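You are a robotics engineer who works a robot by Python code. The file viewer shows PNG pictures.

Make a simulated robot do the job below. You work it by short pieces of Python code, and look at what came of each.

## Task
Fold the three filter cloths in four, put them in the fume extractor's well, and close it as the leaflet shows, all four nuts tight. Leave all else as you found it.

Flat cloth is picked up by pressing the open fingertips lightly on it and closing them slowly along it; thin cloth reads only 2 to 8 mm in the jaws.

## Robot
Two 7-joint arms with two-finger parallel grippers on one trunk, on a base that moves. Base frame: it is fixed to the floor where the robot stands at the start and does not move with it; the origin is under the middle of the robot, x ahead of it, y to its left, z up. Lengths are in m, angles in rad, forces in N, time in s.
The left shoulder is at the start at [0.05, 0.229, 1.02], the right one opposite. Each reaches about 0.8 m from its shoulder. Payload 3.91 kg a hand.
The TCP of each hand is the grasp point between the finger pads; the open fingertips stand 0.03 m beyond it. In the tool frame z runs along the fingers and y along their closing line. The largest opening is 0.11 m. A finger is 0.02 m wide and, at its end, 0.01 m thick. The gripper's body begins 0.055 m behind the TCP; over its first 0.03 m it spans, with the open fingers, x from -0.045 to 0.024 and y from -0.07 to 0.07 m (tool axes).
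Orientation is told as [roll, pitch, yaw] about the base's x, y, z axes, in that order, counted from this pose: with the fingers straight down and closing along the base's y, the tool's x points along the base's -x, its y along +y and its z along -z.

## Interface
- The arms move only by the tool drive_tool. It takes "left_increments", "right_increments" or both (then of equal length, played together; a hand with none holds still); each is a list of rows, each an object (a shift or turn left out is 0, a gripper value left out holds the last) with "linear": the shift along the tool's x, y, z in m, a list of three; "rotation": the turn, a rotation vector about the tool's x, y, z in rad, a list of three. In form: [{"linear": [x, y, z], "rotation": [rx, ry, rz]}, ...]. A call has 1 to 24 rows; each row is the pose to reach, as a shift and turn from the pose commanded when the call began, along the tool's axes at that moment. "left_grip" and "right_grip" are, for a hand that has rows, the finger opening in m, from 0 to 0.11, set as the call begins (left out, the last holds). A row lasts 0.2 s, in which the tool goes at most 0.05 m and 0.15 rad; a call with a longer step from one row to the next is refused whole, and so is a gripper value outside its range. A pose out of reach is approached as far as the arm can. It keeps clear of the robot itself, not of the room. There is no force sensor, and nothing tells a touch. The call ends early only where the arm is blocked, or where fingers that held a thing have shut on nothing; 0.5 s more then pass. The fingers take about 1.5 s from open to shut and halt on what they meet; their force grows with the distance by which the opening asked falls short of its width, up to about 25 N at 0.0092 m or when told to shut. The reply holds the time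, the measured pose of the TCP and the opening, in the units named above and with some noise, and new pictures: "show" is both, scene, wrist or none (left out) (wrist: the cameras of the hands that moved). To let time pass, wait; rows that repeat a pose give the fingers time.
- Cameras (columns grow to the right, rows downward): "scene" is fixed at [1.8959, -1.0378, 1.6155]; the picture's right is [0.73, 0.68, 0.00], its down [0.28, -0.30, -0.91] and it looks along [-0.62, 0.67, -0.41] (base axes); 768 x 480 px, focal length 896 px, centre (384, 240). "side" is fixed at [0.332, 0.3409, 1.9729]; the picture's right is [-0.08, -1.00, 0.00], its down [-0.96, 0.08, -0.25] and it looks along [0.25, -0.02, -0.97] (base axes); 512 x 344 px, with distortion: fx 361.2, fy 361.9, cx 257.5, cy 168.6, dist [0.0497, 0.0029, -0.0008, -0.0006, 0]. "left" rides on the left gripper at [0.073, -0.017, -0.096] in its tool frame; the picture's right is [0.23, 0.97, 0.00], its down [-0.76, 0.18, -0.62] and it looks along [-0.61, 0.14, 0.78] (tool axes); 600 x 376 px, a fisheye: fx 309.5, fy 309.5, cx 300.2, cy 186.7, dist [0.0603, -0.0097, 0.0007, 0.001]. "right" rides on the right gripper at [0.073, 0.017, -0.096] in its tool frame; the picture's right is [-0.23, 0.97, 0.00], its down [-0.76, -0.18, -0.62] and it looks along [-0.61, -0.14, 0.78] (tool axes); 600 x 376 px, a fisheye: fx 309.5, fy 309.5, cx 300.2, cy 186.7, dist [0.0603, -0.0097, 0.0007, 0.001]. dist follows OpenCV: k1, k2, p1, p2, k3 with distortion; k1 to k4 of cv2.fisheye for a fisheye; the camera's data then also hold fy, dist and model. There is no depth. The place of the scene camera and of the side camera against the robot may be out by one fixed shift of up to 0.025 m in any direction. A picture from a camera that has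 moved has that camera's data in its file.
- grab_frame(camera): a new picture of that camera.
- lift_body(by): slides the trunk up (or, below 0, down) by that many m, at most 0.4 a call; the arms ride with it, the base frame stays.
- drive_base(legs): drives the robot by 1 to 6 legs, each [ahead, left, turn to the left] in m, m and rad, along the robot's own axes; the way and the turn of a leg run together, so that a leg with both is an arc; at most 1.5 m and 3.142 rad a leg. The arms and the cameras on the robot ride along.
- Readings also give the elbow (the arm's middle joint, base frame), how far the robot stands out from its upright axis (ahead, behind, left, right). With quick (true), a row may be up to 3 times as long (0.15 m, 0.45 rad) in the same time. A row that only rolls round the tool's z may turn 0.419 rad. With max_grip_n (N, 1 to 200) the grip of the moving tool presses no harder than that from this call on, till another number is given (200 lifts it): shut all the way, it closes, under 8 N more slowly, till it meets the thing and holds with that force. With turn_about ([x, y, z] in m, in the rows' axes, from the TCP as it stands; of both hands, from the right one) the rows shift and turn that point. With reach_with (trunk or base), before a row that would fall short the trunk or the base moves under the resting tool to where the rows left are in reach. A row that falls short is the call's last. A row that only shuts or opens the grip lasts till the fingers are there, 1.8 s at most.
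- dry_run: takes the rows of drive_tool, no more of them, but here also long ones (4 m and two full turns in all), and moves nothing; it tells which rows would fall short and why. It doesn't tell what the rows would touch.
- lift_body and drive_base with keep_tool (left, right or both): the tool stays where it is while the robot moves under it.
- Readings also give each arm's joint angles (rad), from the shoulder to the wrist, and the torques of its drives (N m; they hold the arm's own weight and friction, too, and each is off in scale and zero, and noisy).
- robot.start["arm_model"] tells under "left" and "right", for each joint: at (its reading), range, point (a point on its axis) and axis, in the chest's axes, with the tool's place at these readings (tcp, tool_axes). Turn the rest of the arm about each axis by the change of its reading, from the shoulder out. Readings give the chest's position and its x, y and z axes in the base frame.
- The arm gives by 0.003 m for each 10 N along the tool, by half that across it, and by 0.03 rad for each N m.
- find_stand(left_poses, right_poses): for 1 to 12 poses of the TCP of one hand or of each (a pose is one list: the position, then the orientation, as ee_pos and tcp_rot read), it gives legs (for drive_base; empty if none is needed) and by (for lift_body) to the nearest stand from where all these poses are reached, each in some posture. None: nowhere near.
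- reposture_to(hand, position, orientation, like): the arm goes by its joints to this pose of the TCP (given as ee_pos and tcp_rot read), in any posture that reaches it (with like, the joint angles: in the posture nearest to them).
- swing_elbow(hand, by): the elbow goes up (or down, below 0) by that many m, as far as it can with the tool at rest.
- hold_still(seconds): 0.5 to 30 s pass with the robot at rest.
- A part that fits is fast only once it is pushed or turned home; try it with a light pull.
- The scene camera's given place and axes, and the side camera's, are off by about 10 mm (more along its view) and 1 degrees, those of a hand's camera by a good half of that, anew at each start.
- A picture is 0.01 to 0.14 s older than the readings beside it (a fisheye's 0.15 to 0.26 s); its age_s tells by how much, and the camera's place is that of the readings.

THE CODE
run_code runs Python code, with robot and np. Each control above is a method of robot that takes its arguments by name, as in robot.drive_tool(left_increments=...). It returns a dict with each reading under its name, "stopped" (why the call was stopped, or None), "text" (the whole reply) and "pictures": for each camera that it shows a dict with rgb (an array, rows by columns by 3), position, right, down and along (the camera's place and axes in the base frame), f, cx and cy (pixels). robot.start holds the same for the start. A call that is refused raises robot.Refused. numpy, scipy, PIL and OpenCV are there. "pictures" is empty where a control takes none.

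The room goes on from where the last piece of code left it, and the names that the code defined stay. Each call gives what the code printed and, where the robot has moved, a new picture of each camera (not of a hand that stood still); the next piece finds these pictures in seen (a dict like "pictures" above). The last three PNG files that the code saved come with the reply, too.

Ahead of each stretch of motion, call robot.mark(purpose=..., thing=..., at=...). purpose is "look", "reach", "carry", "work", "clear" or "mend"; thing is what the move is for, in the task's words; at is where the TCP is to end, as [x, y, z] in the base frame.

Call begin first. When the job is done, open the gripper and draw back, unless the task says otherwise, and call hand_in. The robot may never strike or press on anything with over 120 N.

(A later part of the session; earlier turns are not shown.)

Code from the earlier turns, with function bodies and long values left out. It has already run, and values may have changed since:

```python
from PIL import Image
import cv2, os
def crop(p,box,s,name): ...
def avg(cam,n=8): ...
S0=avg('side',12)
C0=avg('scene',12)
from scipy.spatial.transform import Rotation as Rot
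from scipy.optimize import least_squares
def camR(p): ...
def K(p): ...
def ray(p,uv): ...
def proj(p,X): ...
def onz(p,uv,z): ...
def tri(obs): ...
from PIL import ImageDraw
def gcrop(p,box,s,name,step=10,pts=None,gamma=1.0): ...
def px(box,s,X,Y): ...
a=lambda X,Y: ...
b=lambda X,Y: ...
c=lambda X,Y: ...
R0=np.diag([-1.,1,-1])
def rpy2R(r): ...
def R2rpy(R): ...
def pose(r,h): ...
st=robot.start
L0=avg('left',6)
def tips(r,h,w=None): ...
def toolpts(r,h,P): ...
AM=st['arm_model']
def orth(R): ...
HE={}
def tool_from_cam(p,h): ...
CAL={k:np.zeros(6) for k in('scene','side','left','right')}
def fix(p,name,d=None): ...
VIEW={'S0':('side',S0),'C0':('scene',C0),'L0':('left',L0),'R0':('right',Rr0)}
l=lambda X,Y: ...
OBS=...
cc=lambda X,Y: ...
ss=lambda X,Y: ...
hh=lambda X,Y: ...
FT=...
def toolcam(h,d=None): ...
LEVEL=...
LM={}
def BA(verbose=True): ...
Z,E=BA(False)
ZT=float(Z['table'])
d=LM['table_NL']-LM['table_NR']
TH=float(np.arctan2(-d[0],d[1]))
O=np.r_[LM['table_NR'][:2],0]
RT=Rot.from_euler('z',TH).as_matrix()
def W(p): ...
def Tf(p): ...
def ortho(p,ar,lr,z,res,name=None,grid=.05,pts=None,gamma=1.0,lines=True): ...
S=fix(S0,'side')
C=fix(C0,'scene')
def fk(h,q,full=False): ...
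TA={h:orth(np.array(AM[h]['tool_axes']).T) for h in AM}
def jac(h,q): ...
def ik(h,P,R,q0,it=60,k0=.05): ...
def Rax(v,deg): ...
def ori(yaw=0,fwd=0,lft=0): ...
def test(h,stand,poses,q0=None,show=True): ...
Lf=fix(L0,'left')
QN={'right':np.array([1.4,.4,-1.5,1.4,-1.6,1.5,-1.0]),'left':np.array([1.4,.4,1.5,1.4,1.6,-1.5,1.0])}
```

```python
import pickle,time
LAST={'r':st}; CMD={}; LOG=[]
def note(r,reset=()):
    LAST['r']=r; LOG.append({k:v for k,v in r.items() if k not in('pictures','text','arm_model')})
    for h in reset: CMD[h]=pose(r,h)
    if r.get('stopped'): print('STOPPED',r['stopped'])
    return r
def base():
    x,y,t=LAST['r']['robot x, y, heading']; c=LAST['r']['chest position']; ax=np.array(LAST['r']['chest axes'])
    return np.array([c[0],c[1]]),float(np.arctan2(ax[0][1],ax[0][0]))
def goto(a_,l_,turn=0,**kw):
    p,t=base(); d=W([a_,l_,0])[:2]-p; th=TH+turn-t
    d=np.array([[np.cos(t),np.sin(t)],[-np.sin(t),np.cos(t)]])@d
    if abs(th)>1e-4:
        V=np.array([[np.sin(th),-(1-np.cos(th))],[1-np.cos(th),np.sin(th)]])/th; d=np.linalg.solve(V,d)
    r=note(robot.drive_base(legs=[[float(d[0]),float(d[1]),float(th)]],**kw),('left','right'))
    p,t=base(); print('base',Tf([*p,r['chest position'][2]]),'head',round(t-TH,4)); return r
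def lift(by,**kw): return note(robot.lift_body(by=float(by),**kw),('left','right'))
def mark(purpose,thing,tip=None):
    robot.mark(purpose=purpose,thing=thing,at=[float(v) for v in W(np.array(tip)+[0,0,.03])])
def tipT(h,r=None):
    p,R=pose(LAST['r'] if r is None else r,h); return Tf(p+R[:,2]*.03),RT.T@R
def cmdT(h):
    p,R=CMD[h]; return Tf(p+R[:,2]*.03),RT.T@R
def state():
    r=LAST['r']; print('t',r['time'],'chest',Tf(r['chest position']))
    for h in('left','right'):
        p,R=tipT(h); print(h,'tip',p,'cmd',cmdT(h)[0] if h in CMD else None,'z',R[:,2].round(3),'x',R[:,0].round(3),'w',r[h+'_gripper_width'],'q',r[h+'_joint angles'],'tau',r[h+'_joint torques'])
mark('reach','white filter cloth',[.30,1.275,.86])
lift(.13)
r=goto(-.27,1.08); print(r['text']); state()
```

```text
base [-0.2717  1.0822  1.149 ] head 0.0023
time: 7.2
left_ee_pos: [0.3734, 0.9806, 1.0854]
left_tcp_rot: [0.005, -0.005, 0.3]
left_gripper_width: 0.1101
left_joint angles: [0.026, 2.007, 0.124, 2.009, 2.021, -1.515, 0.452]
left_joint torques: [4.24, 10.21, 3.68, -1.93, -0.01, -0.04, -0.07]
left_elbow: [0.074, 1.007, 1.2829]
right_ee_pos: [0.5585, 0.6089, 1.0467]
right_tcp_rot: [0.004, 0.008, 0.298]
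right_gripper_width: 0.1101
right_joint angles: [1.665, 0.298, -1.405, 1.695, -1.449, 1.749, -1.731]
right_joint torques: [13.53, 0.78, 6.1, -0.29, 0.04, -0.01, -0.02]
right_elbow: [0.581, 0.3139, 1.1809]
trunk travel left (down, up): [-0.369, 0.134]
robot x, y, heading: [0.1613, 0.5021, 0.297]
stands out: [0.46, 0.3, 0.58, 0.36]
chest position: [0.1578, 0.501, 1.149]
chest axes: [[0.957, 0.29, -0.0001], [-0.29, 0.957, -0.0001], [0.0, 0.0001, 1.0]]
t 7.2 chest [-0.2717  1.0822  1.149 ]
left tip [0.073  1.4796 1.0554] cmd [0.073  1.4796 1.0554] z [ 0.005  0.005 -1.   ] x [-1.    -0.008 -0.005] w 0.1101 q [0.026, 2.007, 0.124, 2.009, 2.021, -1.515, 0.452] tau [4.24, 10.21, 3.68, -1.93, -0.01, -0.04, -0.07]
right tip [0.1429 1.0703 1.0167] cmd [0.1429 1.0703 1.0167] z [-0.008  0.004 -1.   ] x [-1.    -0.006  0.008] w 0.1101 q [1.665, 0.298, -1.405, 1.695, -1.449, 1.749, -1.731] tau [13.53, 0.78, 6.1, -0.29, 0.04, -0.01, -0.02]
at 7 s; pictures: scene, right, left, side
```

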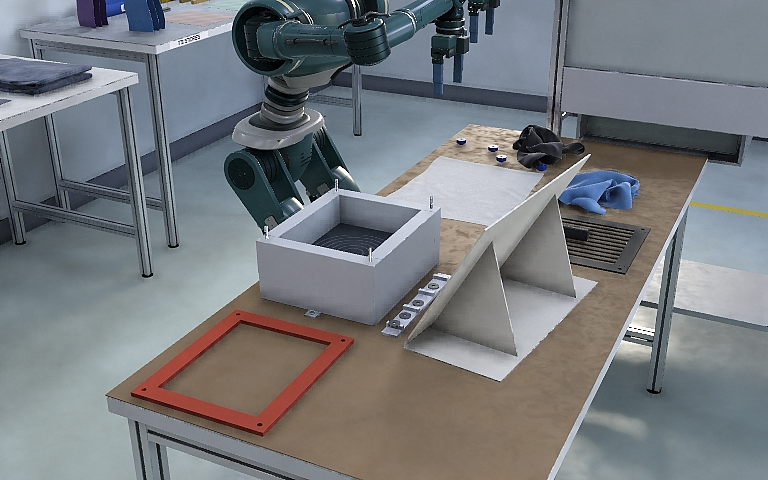

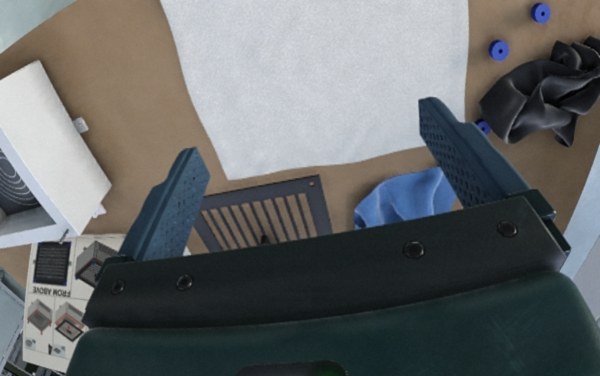

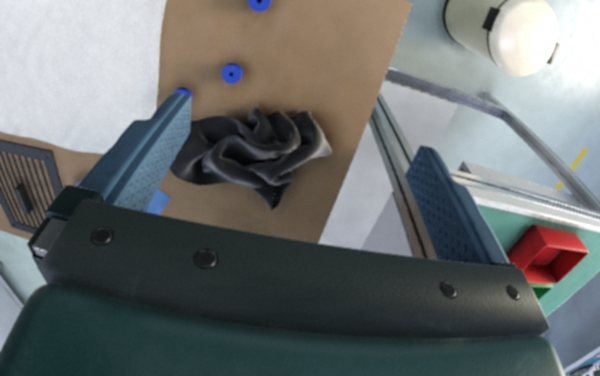

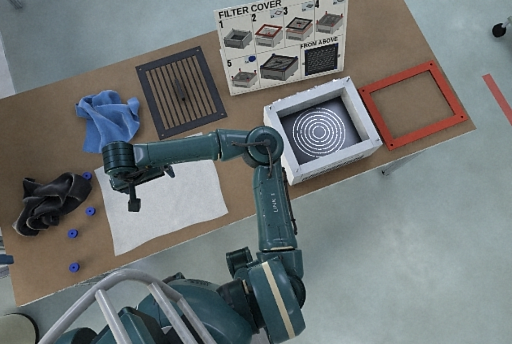

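```python
L1=avg('left',4); R1=avg('right',4)
VIEW['L1']=('left',L1); VIEW['R1']=('right',R1)
allp=np.array(list(LM.values()))
gcrop(R1,(0,0,600,300),2.6,'a.png',step=20,pts=proj(fix(R1,'right'),allp))
gcrop(L1,(0,0,450,280),3.4,'b.png',step=20,pts=proj(fix(L1,'left'),allp),gamma=.7)
gcrop(R1,(440,0,600,170),7,'c.png',step=20,gamma=.55)
```

```text
at 7 s; pictures: a.png, b.png, c.png
```

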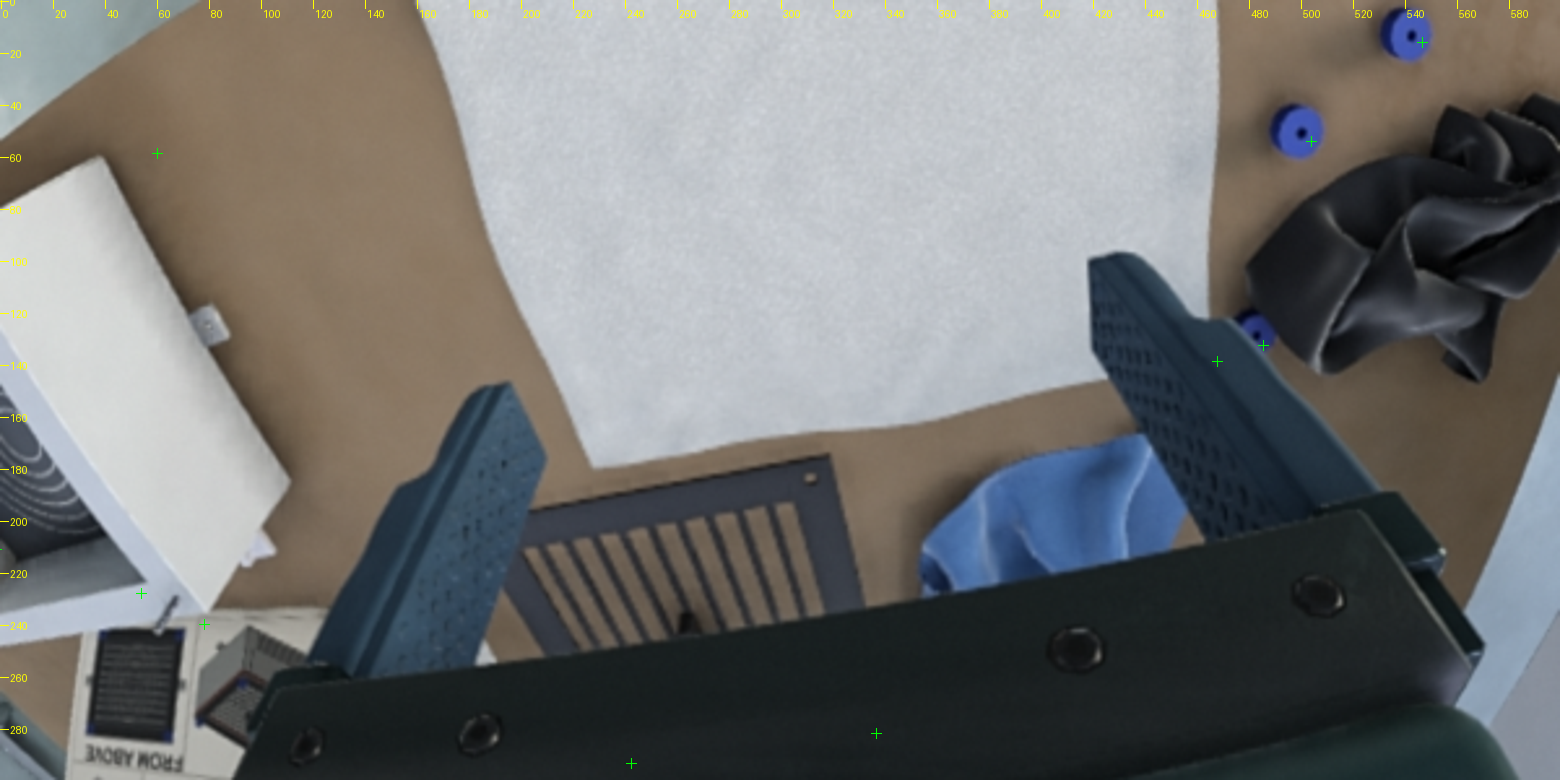

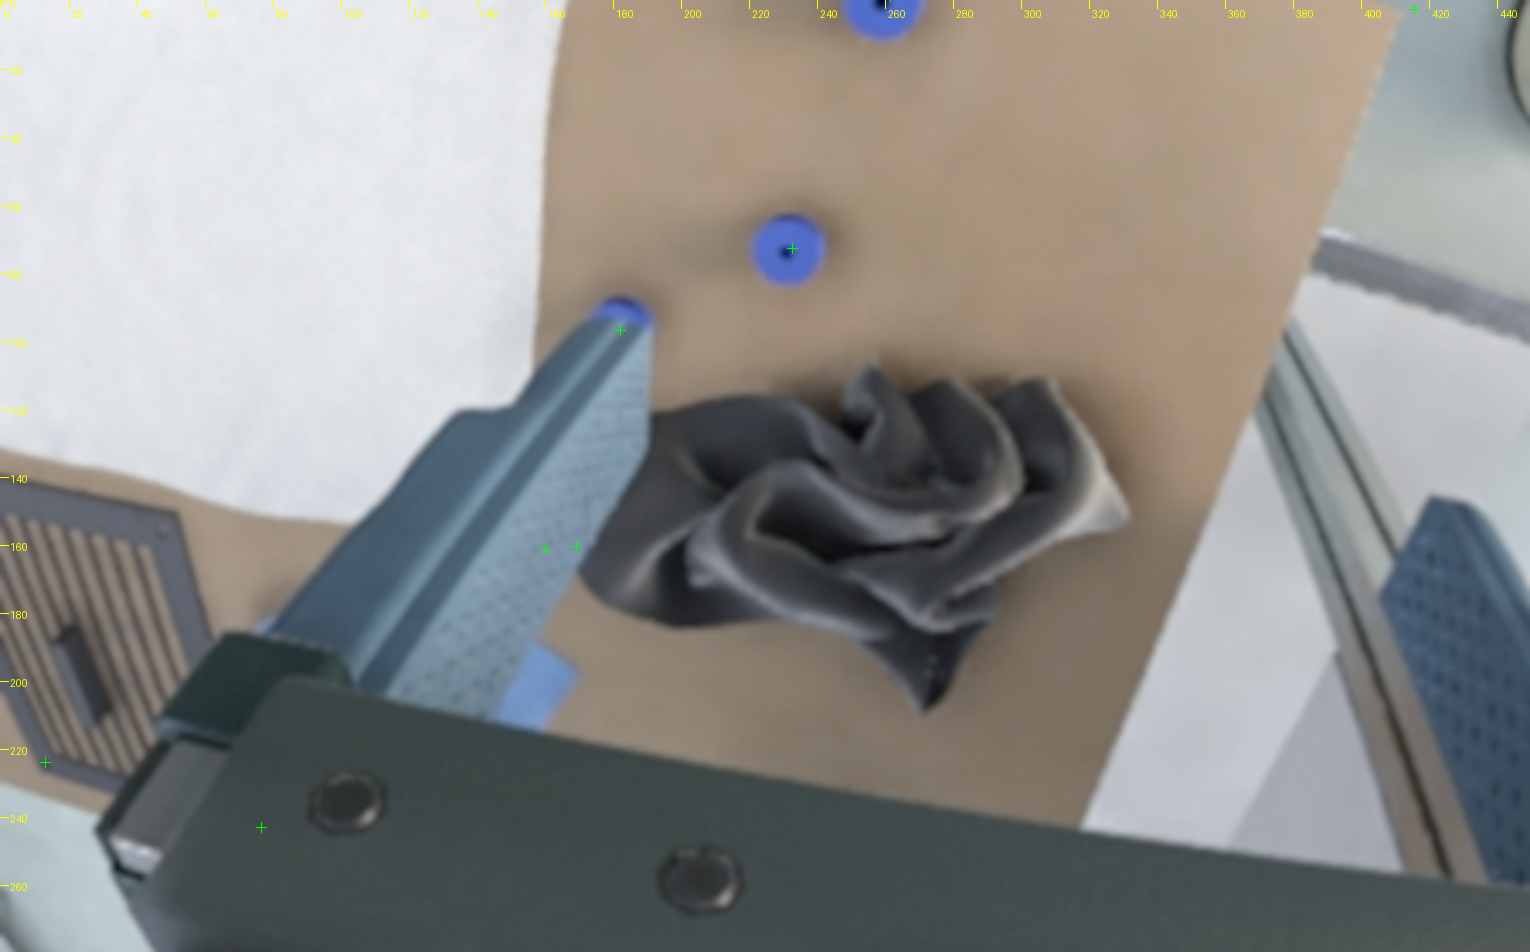

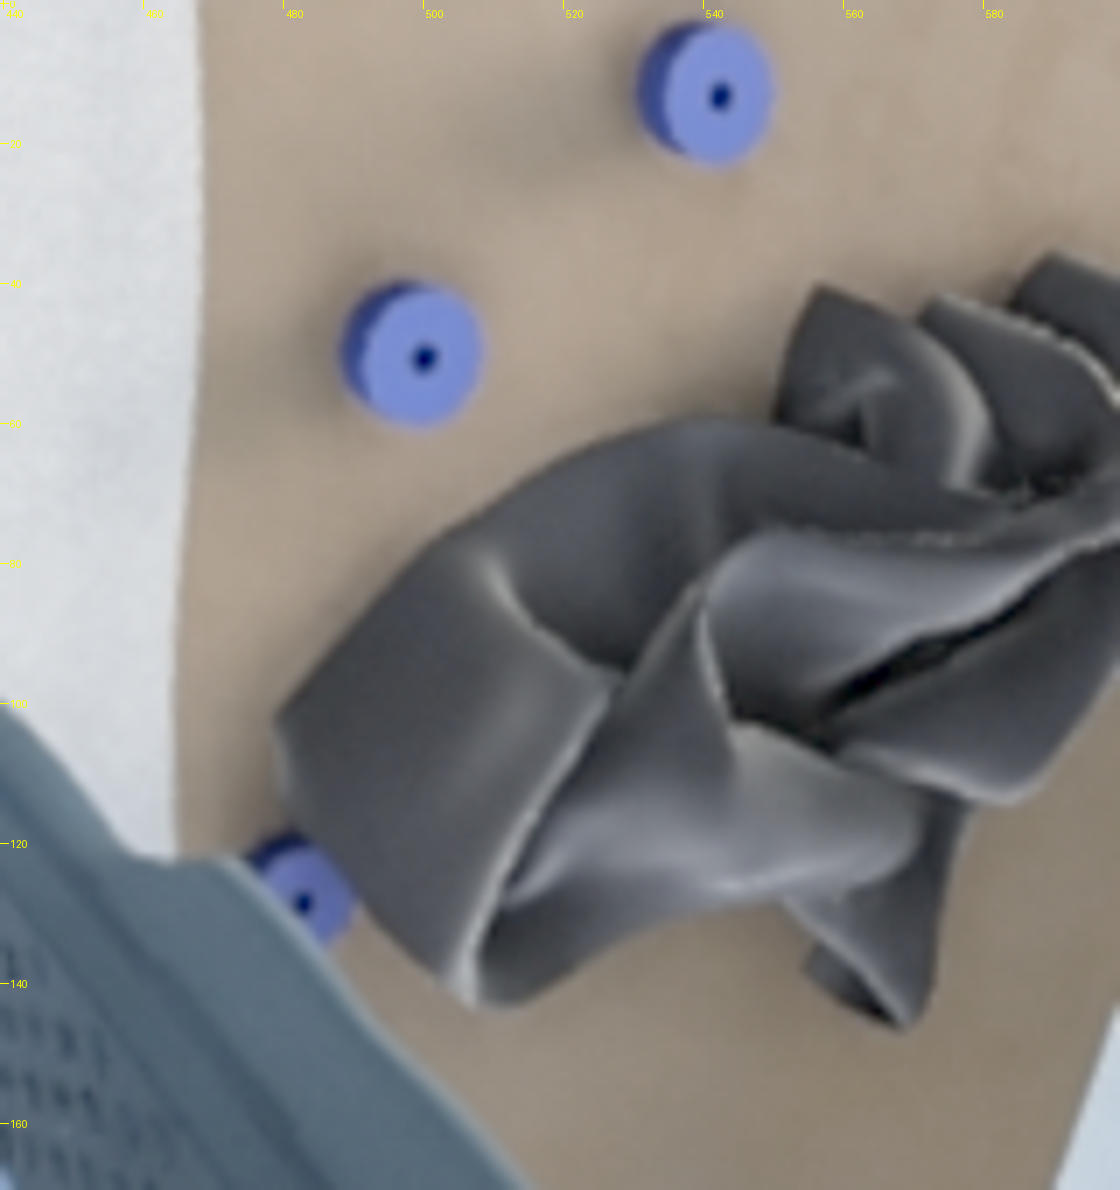

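```python
r1=lambda X,Y:px((0,0),2.6,X,Y); l1=lambda X,Y:px((0,0),3.4,X,Y); r1c=lambda X,Y:px((440,0),7,X,Y); s0=lambda X,Y:px((0,30),4.5,X,Y)
OBS+=[('R1','nut2',r1c(720,97),.6),('R1','nut3',r1c(424,358),.6),('R1','nut4',r1c(304,903),.6),('R1','box_top_FL',r1(208,612),.8),('R1','box_in_FL',r1(147,582),.8),
('R1','clothFR',r1(593,469),.8),('S0','clothFR',s0(908,459),.5),('R1','grilleNL_hole',r1(810,478),.6),('S0','grilleNL_hole',s0(732,473),.4),('L1','grilleNL_hole',l1(163,529),.8),
('L1','nut2',l1(786,252),.6),('L1','nut1',l1(880,2),.8),('L1','table_NL',l1(1400,8),1.),
('R1','box_bot_NL',r1(102,155),1.),('S0','box_bot_NL',a(245,817),.6),('R1','box_bot_FL',r1(291,482),1.),('C0','box_bot_FL',b(1193,557),.7)]
LEVEL['table'].update(clothFR=.002,grilleNL_hole=.003,box_bot_NL=0,box_bot_FL=0)
Z,E=BA(); ZT=float(Z['table']); print(E)
for k,v in LM.items(): print(k,Tf(v))
QN={'left':np.array([.94,.6,-.8,1.4,.8,-1.6,-.6]),'right':np.array([.94,.6,-.8,1.4,.8,-1.6,-.6])}
stand=Tf(LAST['r']['chest position'])
qL=test('left',stand,[([.32,1.275,.86],ori(-90))],QN['left'])
qR=test('right',stand,[([.32,.92,.86],ori(90))],QN['right'])
```

```text
cost 27.4407573996637 {'table': np.float64(0.7566182983080751), 'box': np.float64(0.8806011233933468), 'nut': np.float64(0.772404171654146)}
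scene [ 0.0008  0.0214  0.0242 -0.0042 -0.0066  0.0037]
side [-0.0015  0.0006  0.0134 -0.0044 -0.0006 -0.004 ]
left [-0.0013  0.0037  0.0015  0.0006 -0.011  -0.0039]
right [-0.0028  0.0021 -0.0036 -0.0088 -0.0035  0.0071]
[('C0', 'KN', array([-0.6, -1.7])), ('S0', 'KN', array([-0.4,  1.8])), ('left', 'FT', array([-0.3,  1.4])), ('left', 'FT', array([ 0.3, -1.2]))]
{'L0': array([ 0.0002, -0.0008,  0.0009,  0.0011, -0.0017,  0.0007]), 'R0': array([ 0.0001, -0.    ,  0.    , -0.    ,  0.0006,  0.0001]), 'L1': array([-0.0001, -0.0006, -0.0003,  0.002 , -0.0006,  0.001 ]), 'R1': array([ 0.0006,  0.0016, -0.0019, -0.0029, -0.0005,  0.0008])}
box_in_FL [0.2638 0.6542 0.8805]
box_in_NL [0.0738 0.654  0.8808]
box_in_NR [0.0745 0.4166 0.8807]
box_top_FL [0.2947 0.684  0.8804]
box_top_FR [0.2945 0.3843 0.8808]
box_top_NR [0.044  0.3846 0.8805]
clothFL [0.3355 1.2847 0.7585]
clothNL [0.0381 1.2965 0.7584]
clothNR [0.0368 0.9111 0.7588]
g_hole_FL [0.2694 0.3082 0.7629]
g_hole_FR [0.2733 0.0374 0.7627]
g_hole_NL [0.048  0.305  0.7631]
g_hole_NR [0.0525 0.0345 0.7628]
grilleFL_hole [0.6434 1.0302 0.7595]
grilleFR_hole [0.6421 0.8116 0.7593]
legL [0.048  1.5652 0.0049]
legR [0.0426 0.0483 0.0064]
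nut1 [0.0485 1.4162 0.7722]
nut2 [0.1528 1.3961 0.7723]
nut3 [0.2015 1.3268 0.7725]
nut4 [0.3198 1.3075 0.7727]
table_NL [0.0001 1.6069 0.757 ]
table_NR [-0.0021  0.0036  0.7561]
box_bot_FL [0.2941 0.6813 0.7563]
box_bot_NL [0.0448 0.6847 0.7564]
clothFR [0.3356 0.9018 0.7586]
grilleNL_hole [0.3732 1.0318 0.7596]
left [0.32  1.275 0.86 ] err 0.0000 [ 1.35  0.44 -1.37  1.06  1.35 -1.56 -0.98] elbow [0.06 1.43 1.09]
right [0.32 0.92 0.86] err 0.0000 [ 1.35  0.38 -1.38  1.03  1.34 -1.56 -0.93] elbow [0.07 0.76 1.09]
at 7 s; pictures: none, as the robot has not moved
```

```python
def jpath(h,q1,n=9):
    q0=np.array(LAST['r'][h+'_joint angles']); c=Tf(LAST['r']['chest position'])
    for s in np.linspace(0,1,n):
        P,R,pts,_=fk(h,q0+(q1-q0)*s,True); print(h,(P+R[:,2]*.03+c).round(2),'elbow',(pts[3]+c).round(2))
jpath('right',qR); jpath('left',qL)
def repo(h,tip,R,like):
    Rb=RT@R; P=W(tip)-Rb[:,2]*.03
    r=robot.reposture_to(hand=h,position=[float(v) for v in P],orientation=[float(v) for v in R2rpy(Rb)],like=[float(v) for v in like])
    note(r); CMD[h]=(P,Rb); return r
mark('reach','white filter cloth',[.32,.92,.86])
r=repo('right',[.32,.92,.86],ori(90),qR)
mark('reach','white filter cloth',[.32,1.265,.86])
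r=repo('left',[.32,1.265,.86],ori(-90),qL)
state()
```

```text
right [0.14 1.07 1.02] elbow [0.08 0.78 1.18]
right [0.11 1.16 1.04] elbow [0.08 0.78 1.17]
right [0.13 1.23 1.11] elbow [0.08 0.77 1.16]
right [0.22 1.25 1.19] elbow [0.08 0.77 1.15]
right [0.35 1.21 1.21] elbow [0.08 0.77 1.13]
right [0.45 1.12 1.15] elbow [0.08 0.77 1.12]
right [0.48 1.03 1.04] elbow [0.07 0.76 1.11]
right [0.43 0.96 0.92] elbow [0.07 0.76 1.1 ]
right [0.32 0.92 0.86] elbow [0.07 0.76 1.09]
left [0.07 1.48 1.06] elbow [-0.21  1.59  1.28]
left [0.09 1.52 1.03] elbow [-0.22  1.61  1.22]
left [0.11 1.53 0.98] elbow [-0.21  1.62  1.16]
left [0.14 1.52 0.93] elbow [-0.18  1.62  1.11]
left [0.17 1.48 0.88] elbow [-0.14  1.6   1.07]
left [0.21 1.43 0.85] elbow [-0.08  1.57  1.05]
left [0.25 1.37 0.84] elbow [-0.03  1.53  1.04]
left [0.28 1.32 0.84] elbow [0.02 1.48 1.06]
left [0.32 1.27 0.86] elbow [0.06 1.43 1.09]
t 15.5 chest [-0.2718  1.0822  1.1489]
left tip [0.3201 1.2652 0.8607] cmd [0.32  1.265 0.86 ] z [ 0.002  0.    -1.   ] x [-0.002  1.    -0.   ] w 0.1101 q [1.321, 0.414, -1.318, 1.047, 1.297, -1.583, -0.97] tau [12.11, 0.3, 3.82, 1.11, -0.04, 0.0, 0.02]
right tip [0.3204 0.92   0.8601] cmd [0.32 0.92 0.86] z [-0.    -0.004 -1.   ] x [-0.002 -1.     0.004] w 0.1101 q [1.333, 0.375, -1.342, 1.033, 1.309, -1.578, -0.935] tau [16.48, 0.53, 5.06, 1.89, 0.01, -0.01, -0.04]
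at 16 s; pictures: scene, right, left, side
```

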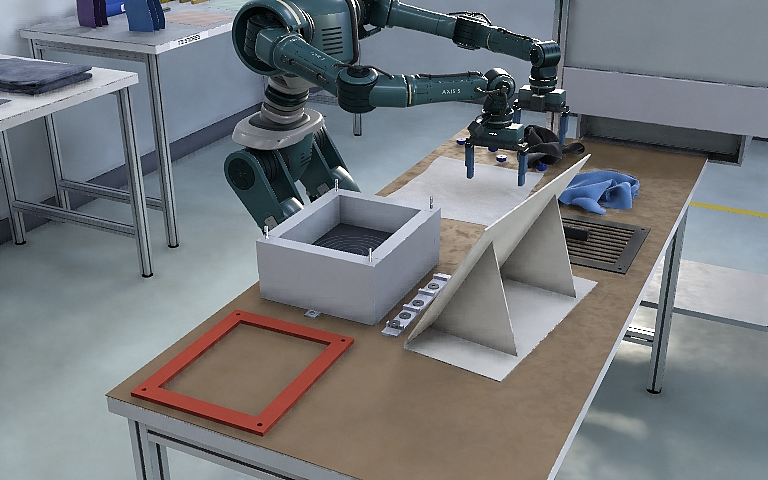

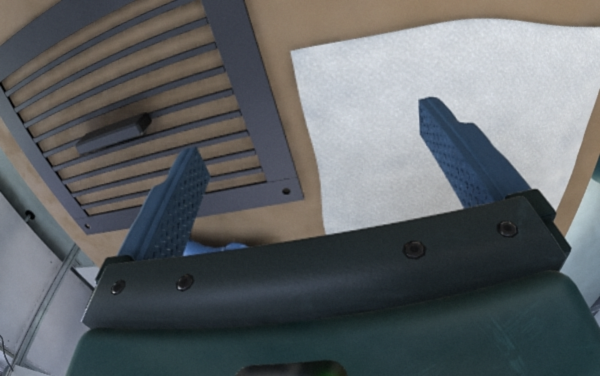

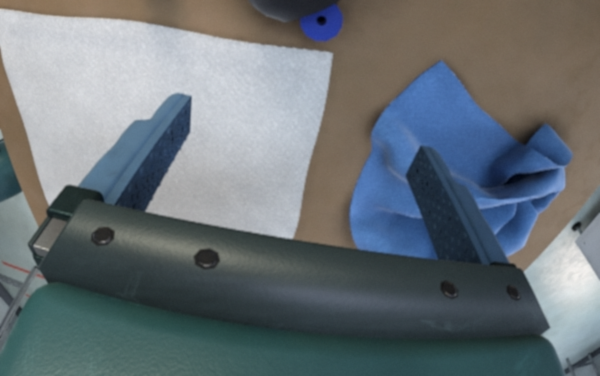

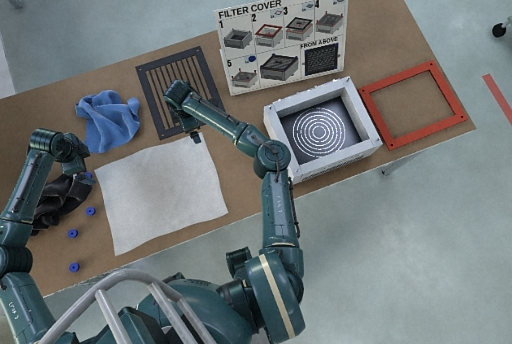

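```python
from scipy.spatial.transform import Slerp, RotationSpline
from scipy.interpolate import PchipInterpolator, CubicSpline
def plan(way,speed=.2,wspeed=.65,ease=True,n=None):
    """way: {hand:[(tip,R),...]} in the table frame, the same count for each hand; gives lists of (P,R) of the TCP in the base frame"""
    hs=list(way); pts={h:[cmdT(h)]+[(np.array(p,float),R) for p,R in way[h]] for h in hs}; m=len(pts[hs[0]])
    seg=[max(max(np.linalg.norm(pts[h][i+1][0]-pts[h][i][0])/speed,Rot.from_matrix(pts[h][i+1][1]@pts[h][i][1].T).magnitude()/wspeed) for h in hs)+1e-3 for i in range(m-1)]
    t=np.r_[0,np.cumsum(seg)]; N=max(1,int(np.ceil(t[-1]/.2))+(1 if ease else 0)) if n is None else n
    while True:
        s=np.arange(1,N+1)/N
        if ease and N>2:
            v=np.minimum(1,np.minimum(np.arange(1,N+1),np.arange(N,0,-1))/2.); s=np.cumsum(v)/v.sum()
        s=np.clip(s*t[-1],0,t[-1]); out={}; ok=True
        for h in hs:
            P=PchipInterpolator(t,np.array([p for p,R in pts[h]]))(s); Rs=Slerp(t,Rot.from_matrix([R for p,R in pts[h]]))(s).as_matrix()
            out[h]=[(W(p)-(RT@R)[:,2]*.03,RT@R) for p,R in zip(P,Rs)]
            pr=CMD[h]
            for q in out[h]:
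                dv=Rot.from_matrix(pr[1].T@q[1]).as_rotvec()
                if np.linalg.norm(q[0]-pr[0])>.049 or np.linalg.norm(dv)>.146: ok=False
                pr=q
        if ok: return out
        N+=1
def rows(h,seq,ref=None):
    p0,R0_=CMD[h] if ref is None else ref
    return [{'linear':[float(v) for v in R0_.T@(p-p0)],'rotation':[float(v) for v in Rot.from_matrix(R0_.T@R).as_rotvec()]} for p,R in seq]
def dry(way,**kw):
    o=plan(way,**kw); N=len(next(iter(o.values()))); idx=np.unique(np.linspace(0,N-1,min(N,24)).round().astype(int))
    r=robot.dry_run(**{h+'_increments':rows(h,[o[h][i] for i in idx]) for h in o}); print(N,'rows:',r['text']); return r
def play(o,grip=None,hold=0,**kw):
    o={h:v+[v[-1]]*hold for h,v in o.items()}; N=len(next(iter(o.values()))); k=int(np.ceil(N/24)); cuts=np.linspace(0,N,k+1).round().astype(int)
    for i in range(k):
        args={h+'_increments':rows(h,o[h][cuts[i]:cuts[i+1]]) for h in o}
        if grip is not None and i==0:
            for h in o:
                g=grip.get(h) if isinstance(grip,dict) else grip
                if g is not None: args[h+'_grip']=float(g)
        r=note(robot.drive_tool(**args,**kw))
        for h in o: CMD[h]=o[h][cuts[i+1]-1]
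        bad=[h for h in o if np.linalg.norm(pose(r,h)[0]-CMD[h][0])>.015]
        if r['stopped'] or bad:
            print('SHORT',bad,r['text'][:600])
            for h in o: CMD[h]=pose(r,h)
            return r
    return r
def move(way,grip=None,hold=0,speed=.2,wspeed=.65,ease=True,n=None,**kw): return play(plan(way,speed,wspeed,ease,n),grip,hold,**kw)
def jaws(grip,hold=0,**kw): return play({h:[CMD[h]] for h in grip},grip,hold,**kw)
def look(cam,n=3):
    p=avg(cam,n); return fix(p,cam)
L2=avg('left',4); R2=avg('right',4); C2=avg('scene',4)
VIEW['L2']=('left',L2); VIEW['R2']=('right',R2); VIEW['C2']=('scene',C2)
allp=np.array(list(LM.values()))
gcrop(R2,(0,0,420,260),3.5,'a.png',step=20,pts=proj(fix(R2,'right'),allp))
gcrop(L2,(260,0,600,280),4,'b.png',step=20,pts=proj(fix(L2,'left'),allp))
gcrop(C2,(450,90,600,200),8,'c.png',pts=proj(C:=fix(C2,'scene'),np.r_[tips(LAST['r'],'left'),tips(LAST['r'],'right')]))
```

```text
at 16 s; pictures: a.png, b.png, c.png
```

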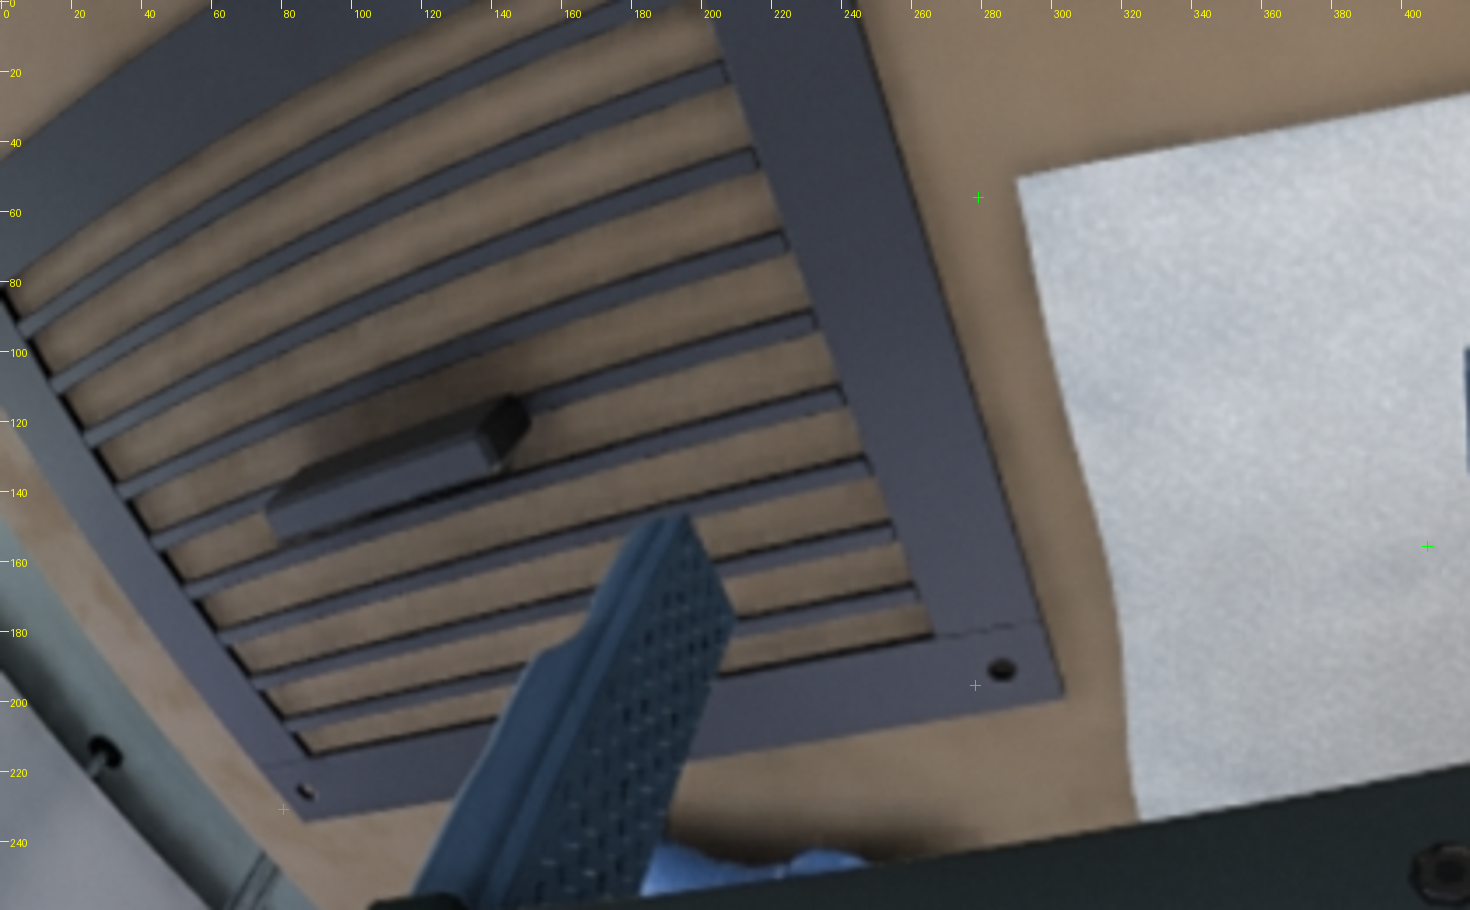

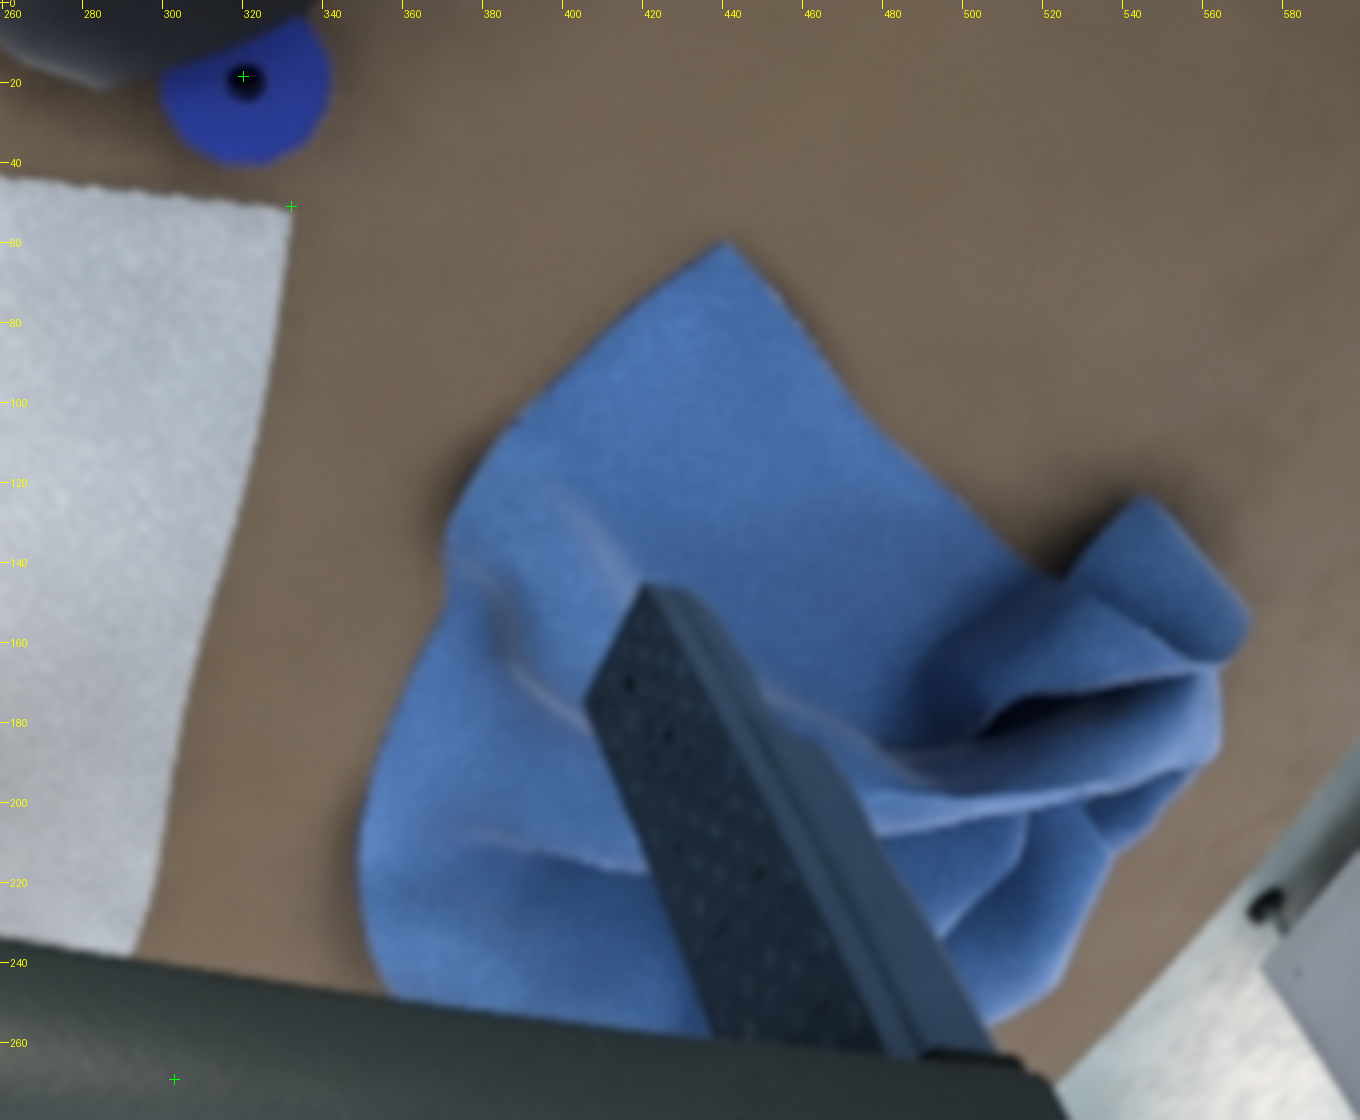

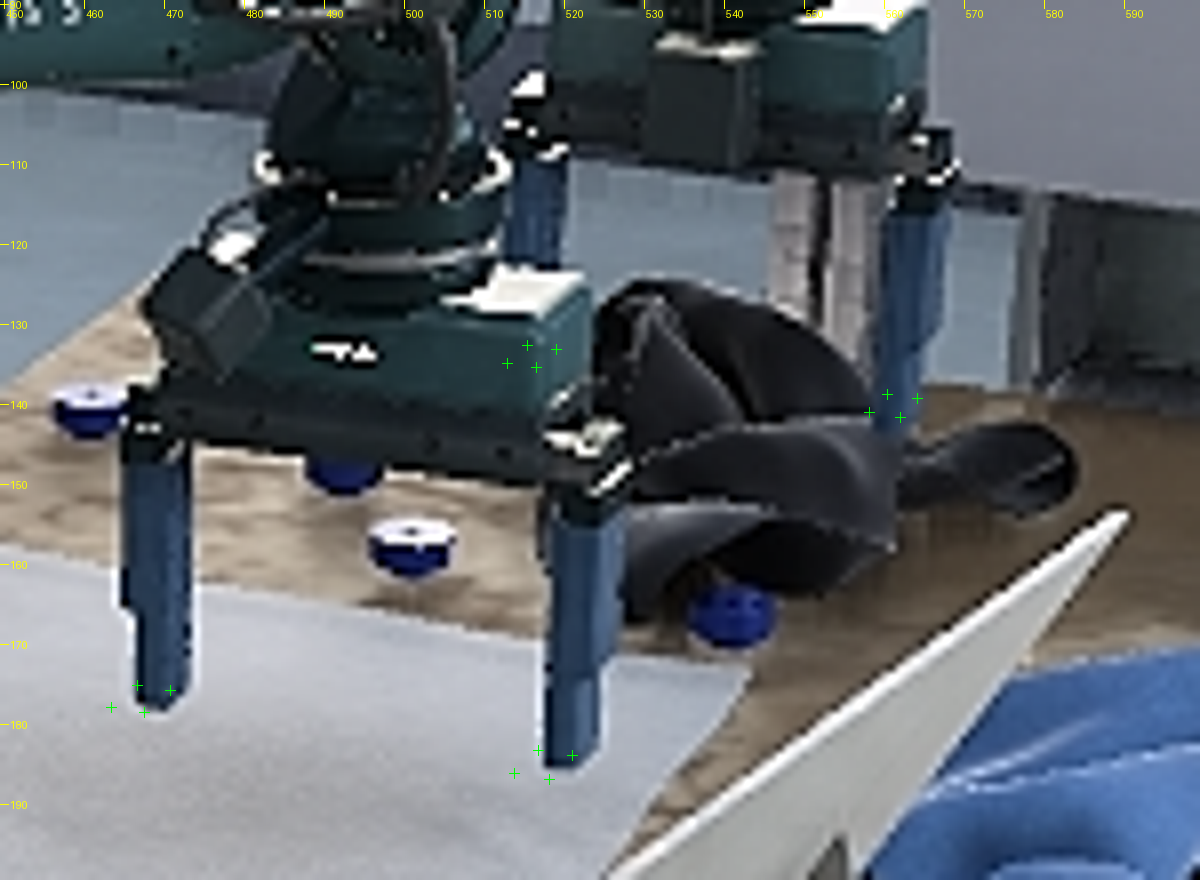

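```python
def light(r): return {k:v for k,v in r.items() if k not in('pictures','text','arm_model')}
rA=light(st); rB=LOG[1]; rC=LOG[-1]
print(rB['time'],rC['time'])
VS={'L0':rA,'R0':rA,'L1':rB,'R1':rB,'L2':rC,'R2':rC}
DQ={'left':np.zeros(7),'right':np.zeros(7)}
def Jbase(h,r):
    J=jac(h,np.array(r[h+'_joint angles'])); Rc=orth(np.array(r['chest axes']).T); return np.r_[Rc@J[:3],Rc@J[3:]]
def corr_cam(p,h,r,dq=None,J=None):
    tw=(Jbase(h,r) if J is None else J)@(DQ[h] if dq is None else dq); t=np.array(r[h+'_ee_pos']); dR=Rot.from_rotvec(tw[3:]).as_matrix()
    q=dict(p); q['position']=t+tw[:3]+dR@(p['position']-t); q['right'],q['down'],q['along']=(dR@camR(p)).T; return q
def corr_tool(h,r,dq=None,J=None):
    tw=(Jbase(h,r) if J is None else J)@(DQ[h] if dq is None else dq); t,R=pose(r,h); return t+tw[:3],Rot.from_rotvec(tw[3:]).as_matrix()@R
c2=lambda X,Y:px((450,90),8,X,Y)
KN2=[('C0','left',rA,[0,-.059,.03],cc(927,567),1.),('C0','left',rA,[0,.059,.03],cc(1146,500),1.),
('C0','right',rA,[0,-.059,.03],cc(179,983),1.),('C0','right',rA,[0,.059,.03],cc(459,886),1.),
('S0','right',rA,[0,.063,.03],ss(905,243),1.5),('S0','left',rA,[0,-.066,-.05],ss(392,428),2),
('C2','right',rC,[0,.059,.03],c2(163,700),1.),('C2','right',rC,[0,-.059,.03],c2(570,758),1.)]
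r2=lambda X,Y:px((0,0),3.5,X,Y); l2=lambda X,Y:px((260,0),4,X,Y)
OBS+=[('R2','clothFR',r2(1016,178),.8),('R2','grilleNL_hole',r2(1002,669),.6),('R2','grilleFL_hole',r2(305,792),.6),('L2','nut4',l2(246,82),.6),('L2','clothFL',l2(293,211),.8),
('L2','blue_c1',l2(726,239),.8),('L1','blue_c1',l1(579,673),1),('S0','blue_c1',s0(372,545),.7)]
def BA(verbose=True):
    names=sorted({o[1] for o in OBS}); views=[v for v in VIEW if any(o[0]==v for o in OBS) or any(k[0]==v for k in KN2)]
    hv=[v for v in views if VIEW[v][0] in('left','right')]
    JV={v:Jbase(VIEW[v][0],VS[v]) for v in hv}; JK=[Jbase(k[1],k[2]) for k in KN2]
    for n in names:
        if n not in LM:
            ob=[(fix(VIEW[o[0]][1],VIEW[o[0]][0]),o[2]) for o in OBS if o[1]==n]
            LM[n]=tri(ob)[0] if len(ob)>1 else onz(*ob[0],.77)
    cams=list(CAL); lv=list(LEVEL); ix={n:i for i,n in enumerate(names)}
    G={v:([ix[o[1]] for o in OBS if o[0]==v],np.array([o[2] for o in OBS if o[0]==v]),np.array([o[3] for o in OBS if o[0]==v])) for v in views}
    x0=np.r_[np.concatenate([CAL[c] for c in cams]),DQ['left'],DQ['right'],np.concatenate([LM[n] for n in names]),[np.mean([LM[n][2]-o for n,o in LEVEL[k].items()]) for k in lv],np.zeros(6*len(hv))]
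    def un(x):
        i=38+3*len(names)
        return dict(zip(cams,x[:24].reshape(4,6))),{'left':x[24:31],'right':x[31:38]},x[38:i].reshape(-1,3),dict(zip(lv,x[i:i+len(lv)])),dict(zip(hv,x[i+len(lv):].reshape(-1,6)))
    def res(x,lab=None):
        C,D,L,Z,E=un(x); V={}; r=[]
        for v in views:
            h,p=VIEW[v]
            V[v]=fix(corr_cam(p,h,VS[v],D[h],JV[v]),h,C[h]+E[v]) if v in E else fix(p,h,C[h])
            i,uv,s=G[v]
            if len(i):
                e=np.atleast_2d(proj(V[v],L[i]))-uv; r+=list((e/s[:,None]).ravel())
                if lab is not None: lab+=[(v,names[j],ee.round(1)) for j,ee,s_ in zip(i,e,s) if np.abs(ee).max()>1.5*s_]
        for (v,h,rr,X,uv,s),J in zip(KN2,JK):
            t,R=corr_tool(h,rr,D[h],J); e=proj(V[v],t+R@X)-uv; r+=list(e/s)
            if lab is not None and np.abs(e).max()>s: lab.append((v,'KN',e.round(1)))
        for h in('left','right'):
            e=proj(toolcam(h,C[h]),[f[1] for f in FT if f[0]==h])-np.array([f[2] for f in FT if f[0]==h]); r+=list(e.ravel()/.7)
        for k in lv:
            for n,o in LEVEL[k].items(): r.append((L[ix[n]][2]-o-Z[k])/.001)
        for h,rr,J,z in TOUCH:
            t,R=corr_tool(h,rr,D[h],J); r.append(((t+R[:,2]*.03)[2]-z-Z['table'])/.0008)
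        for n in('legL','legR'): r.append((L[ix[n]][2]-.005)/.01)
        for c in cams: r+=list(C[c]/([.018]*3+[.015]*3 if c in('scene','side') else [.004]*3+[.008]*3))
        for h in D: r+=list(D[h]/.005)
        for v in hv: r+=list(E[v]/([.001]*3+[.002]*3))
        return np.array(r)
    s=least_squares(res,x0,x_scale=.01,max_nfev=12); C,D,L,Z,E=un(s.x); CAL.update(C); DQ.update(D); LM.update(dict(zip(names,L)))
    lab=[]; res(s.x,lab)
    if verbose: print('cost',s.cost,Z); [print(k,v) for k,v in {**C,**{'dq'+h:D[h] for h in D}}.items()]; print(lab)
    return Z,E
TOUCH=[]
t0=time.time(); Z,E=BA(); print(time.time()-t0); ZT=float(Z['table'])
for k,v in E.items(): print(k,v)
def look(cam,n=3):
    p=avg(cam,n)
    return fix(corr_cam(p,cam,LAST['r']),cam) if cam in DQ else fix(p,cam)
def err(h):
    t,R=corr_tool(h,LAST['r']); return Tf(t+R[:,2]*.03)-tipT(h)[0]
for k in('clothFL','clothFR','clothNL','clothNR','blue_c1','nut4'): print(k,Tf(LM[k]))
print(err('left'),err('right'))
```

```text
7.2 15.5
cost 28.153816819242074 {'table': np.float64(0.7588177960424433), 'box': np.float64(0.8824903652725357), 'nut': np.float64(0.7742002272837758)}
scene [-0.0056  0.0186  0.0334 -0.0043 -0.0043  0.0046]
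side [-0.0003 -0.0004  0.0153 -0.0064 -0.0009 -0.0021]
left [-0.0014  0.0029  0.0013 -0.005  -0.0103 -0.0047]
right [-0.0025  0.0032 -0.0034 -0.0016 -0.0051  0.0059]
dqleft [-0.0027 -0.0016 -0.0005  0.0024  0.0014 -0.0008 -0.0032]
dqright [ 0.0053  0.0011  0.0052 -0.0008  0.0005  0.0055  0.0017]
[]
1.8256947994232178
L0 [ 0.0003  0.0001  0.0001 -0.0003  0.0003  0.0004]
R0 [ 0.0001 -0.      0.      0.0002  0.0004  0.0001]
L1 [-0.0004 -0.0001 -0.0003  0.0003 -0.0008 -0.0002]
R1 [-0.      0.     -0.0009  0.0001 -0.0004  0.0002]
L2 [-0.0002 -0.0001 -0.0001  0.0001 -0.0002 -0.    ]
R2 [-0.0004  0.0002  0.     -0.0003 -0.0004 -0.0003]
clothFL [0.3335 1.2825 0.7607]
clothFR [0.332  0.9009 0.7609]
clothNL [0.0373 1.2948 0.7605]
clothNR [0.0348 0.9108 0.7609]
blue_c1 [0.4134 1.3012 0.7626]
nut4 [0.3183 1.3051 0.7746]
[-0.0015 -0.0017 -0.0014] [0.0032 0.0007 0.0042]
at 16 s; pictures: none, as the robot has not moved
```

```python
eL,eR=err('left'),err('right')
gL=np.array([.304,1.266,ZT])-eL; gR=np.array([.303,.918,ZT])-eR
mark('reach','white filter cloth',gL)
r=move({'left':[(gL+[0,0,.02],ori(-90)),(gL,ori(-90))],'right':[(gR+[0,0,.02],ori(90)),(gR,ori(90))]},grip=.05,speed=.1)
state()
```

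```text
t 17.3 chest [-0.2732  1.0819  1.1493]
left tip [0.3055 1.2677 0.764 ] cmd [0.3055 1.2677 0.7602] z [ 0.005  0.    -1.   ] x [-0.002  1.    -0.   ] w 0.0498 q [1.176, 0.4, -1.379, 0.995, 1.246, -1.398, -0.984] tau [9.25, -0.94, 2.56, 0.8, 0.09, 0.38, -0.07]
right tip [0.2999 0.9173 0.7575] cmd [0.2998 0.9173 0.7547] z [ 0.001 -0.002 -1.   ] x [-0.001 -1.     0.002] w 0.0498 q [1.157, 0.372, -1.374, 1.007, 1.222, -1.401, -0.941] tau [13.3, 0.06, 3.56, 1.64, 0.09, 0.03, -0.05]
at 17 s; pictures: scene, right, left, side
```

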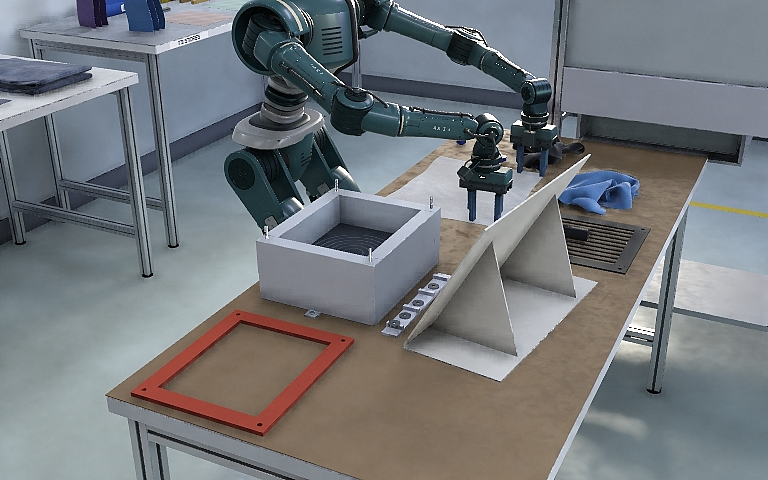

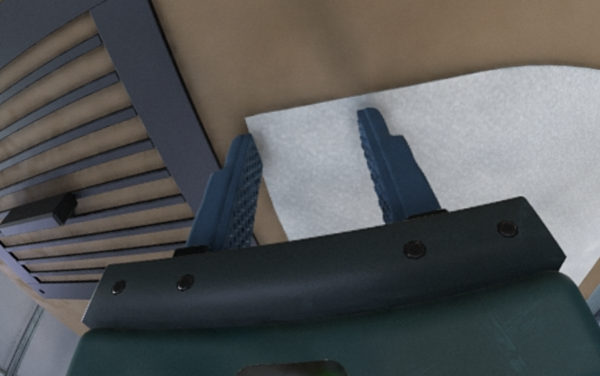

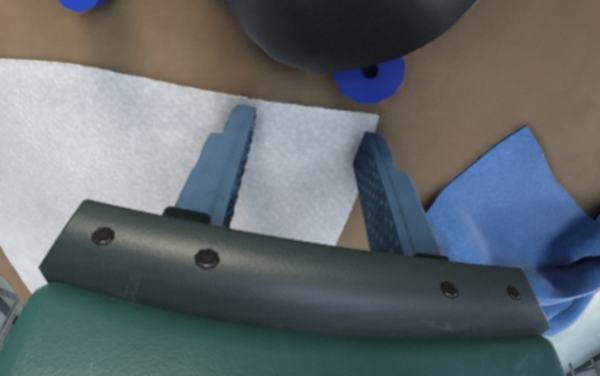

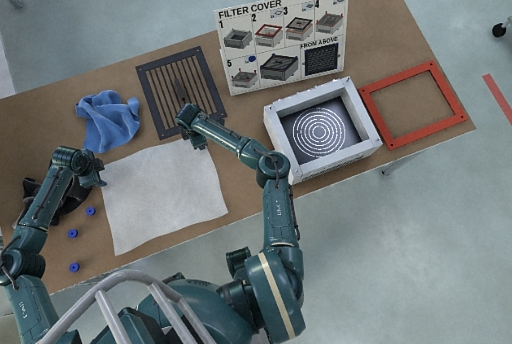

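```python
TOUCH+=[(h,light(LAST['r']),Jbase(h,LAST['r']),.002) for h in('left','right')]
mark('work','white filter cloth',gL)
for g in (.035,.02,0):
    r=jaws({'left':g,'right':g}); print(r['time'],r['left_gripper_width'],r['right_gripper_width'])
state()
```

```text
18.2 0.0351 0.0354
19.0 0.021 0.0207
24.2 0.0024 0.0027
t 24.2 chest [-0.2736  1.0818  1.149 ]
left tip [0.3043 1.266  0.7643] cmd [0.3055 1.2677 0.7602] z [-0.002 -0.004 -1.   ] x [ 0.002  1.    -0.004] w 0.0024 q [1.175, 0.398, -1.375, 0.993, 1.251, -1.403, -0.99] tau [10.41, 1.37, 2.67, 0.08, -0.65, 0.87, -0.04]
right tip [0.299  0.9184 0.7572] cmd [0.2998 0.9173 0.7547] z [ 0.     0.004 -1.   ] x [-0.002 -1.    -0.004] w 0.0027 q [1.154, 0.375, -1.37, 1.014, 1.222, -1.401, -0.937] tau [14.26, 1.5, 3.82, 1.1, -0.59, 0.49, -0.04]
at 24 s; pictures: scene, right, left, side
```

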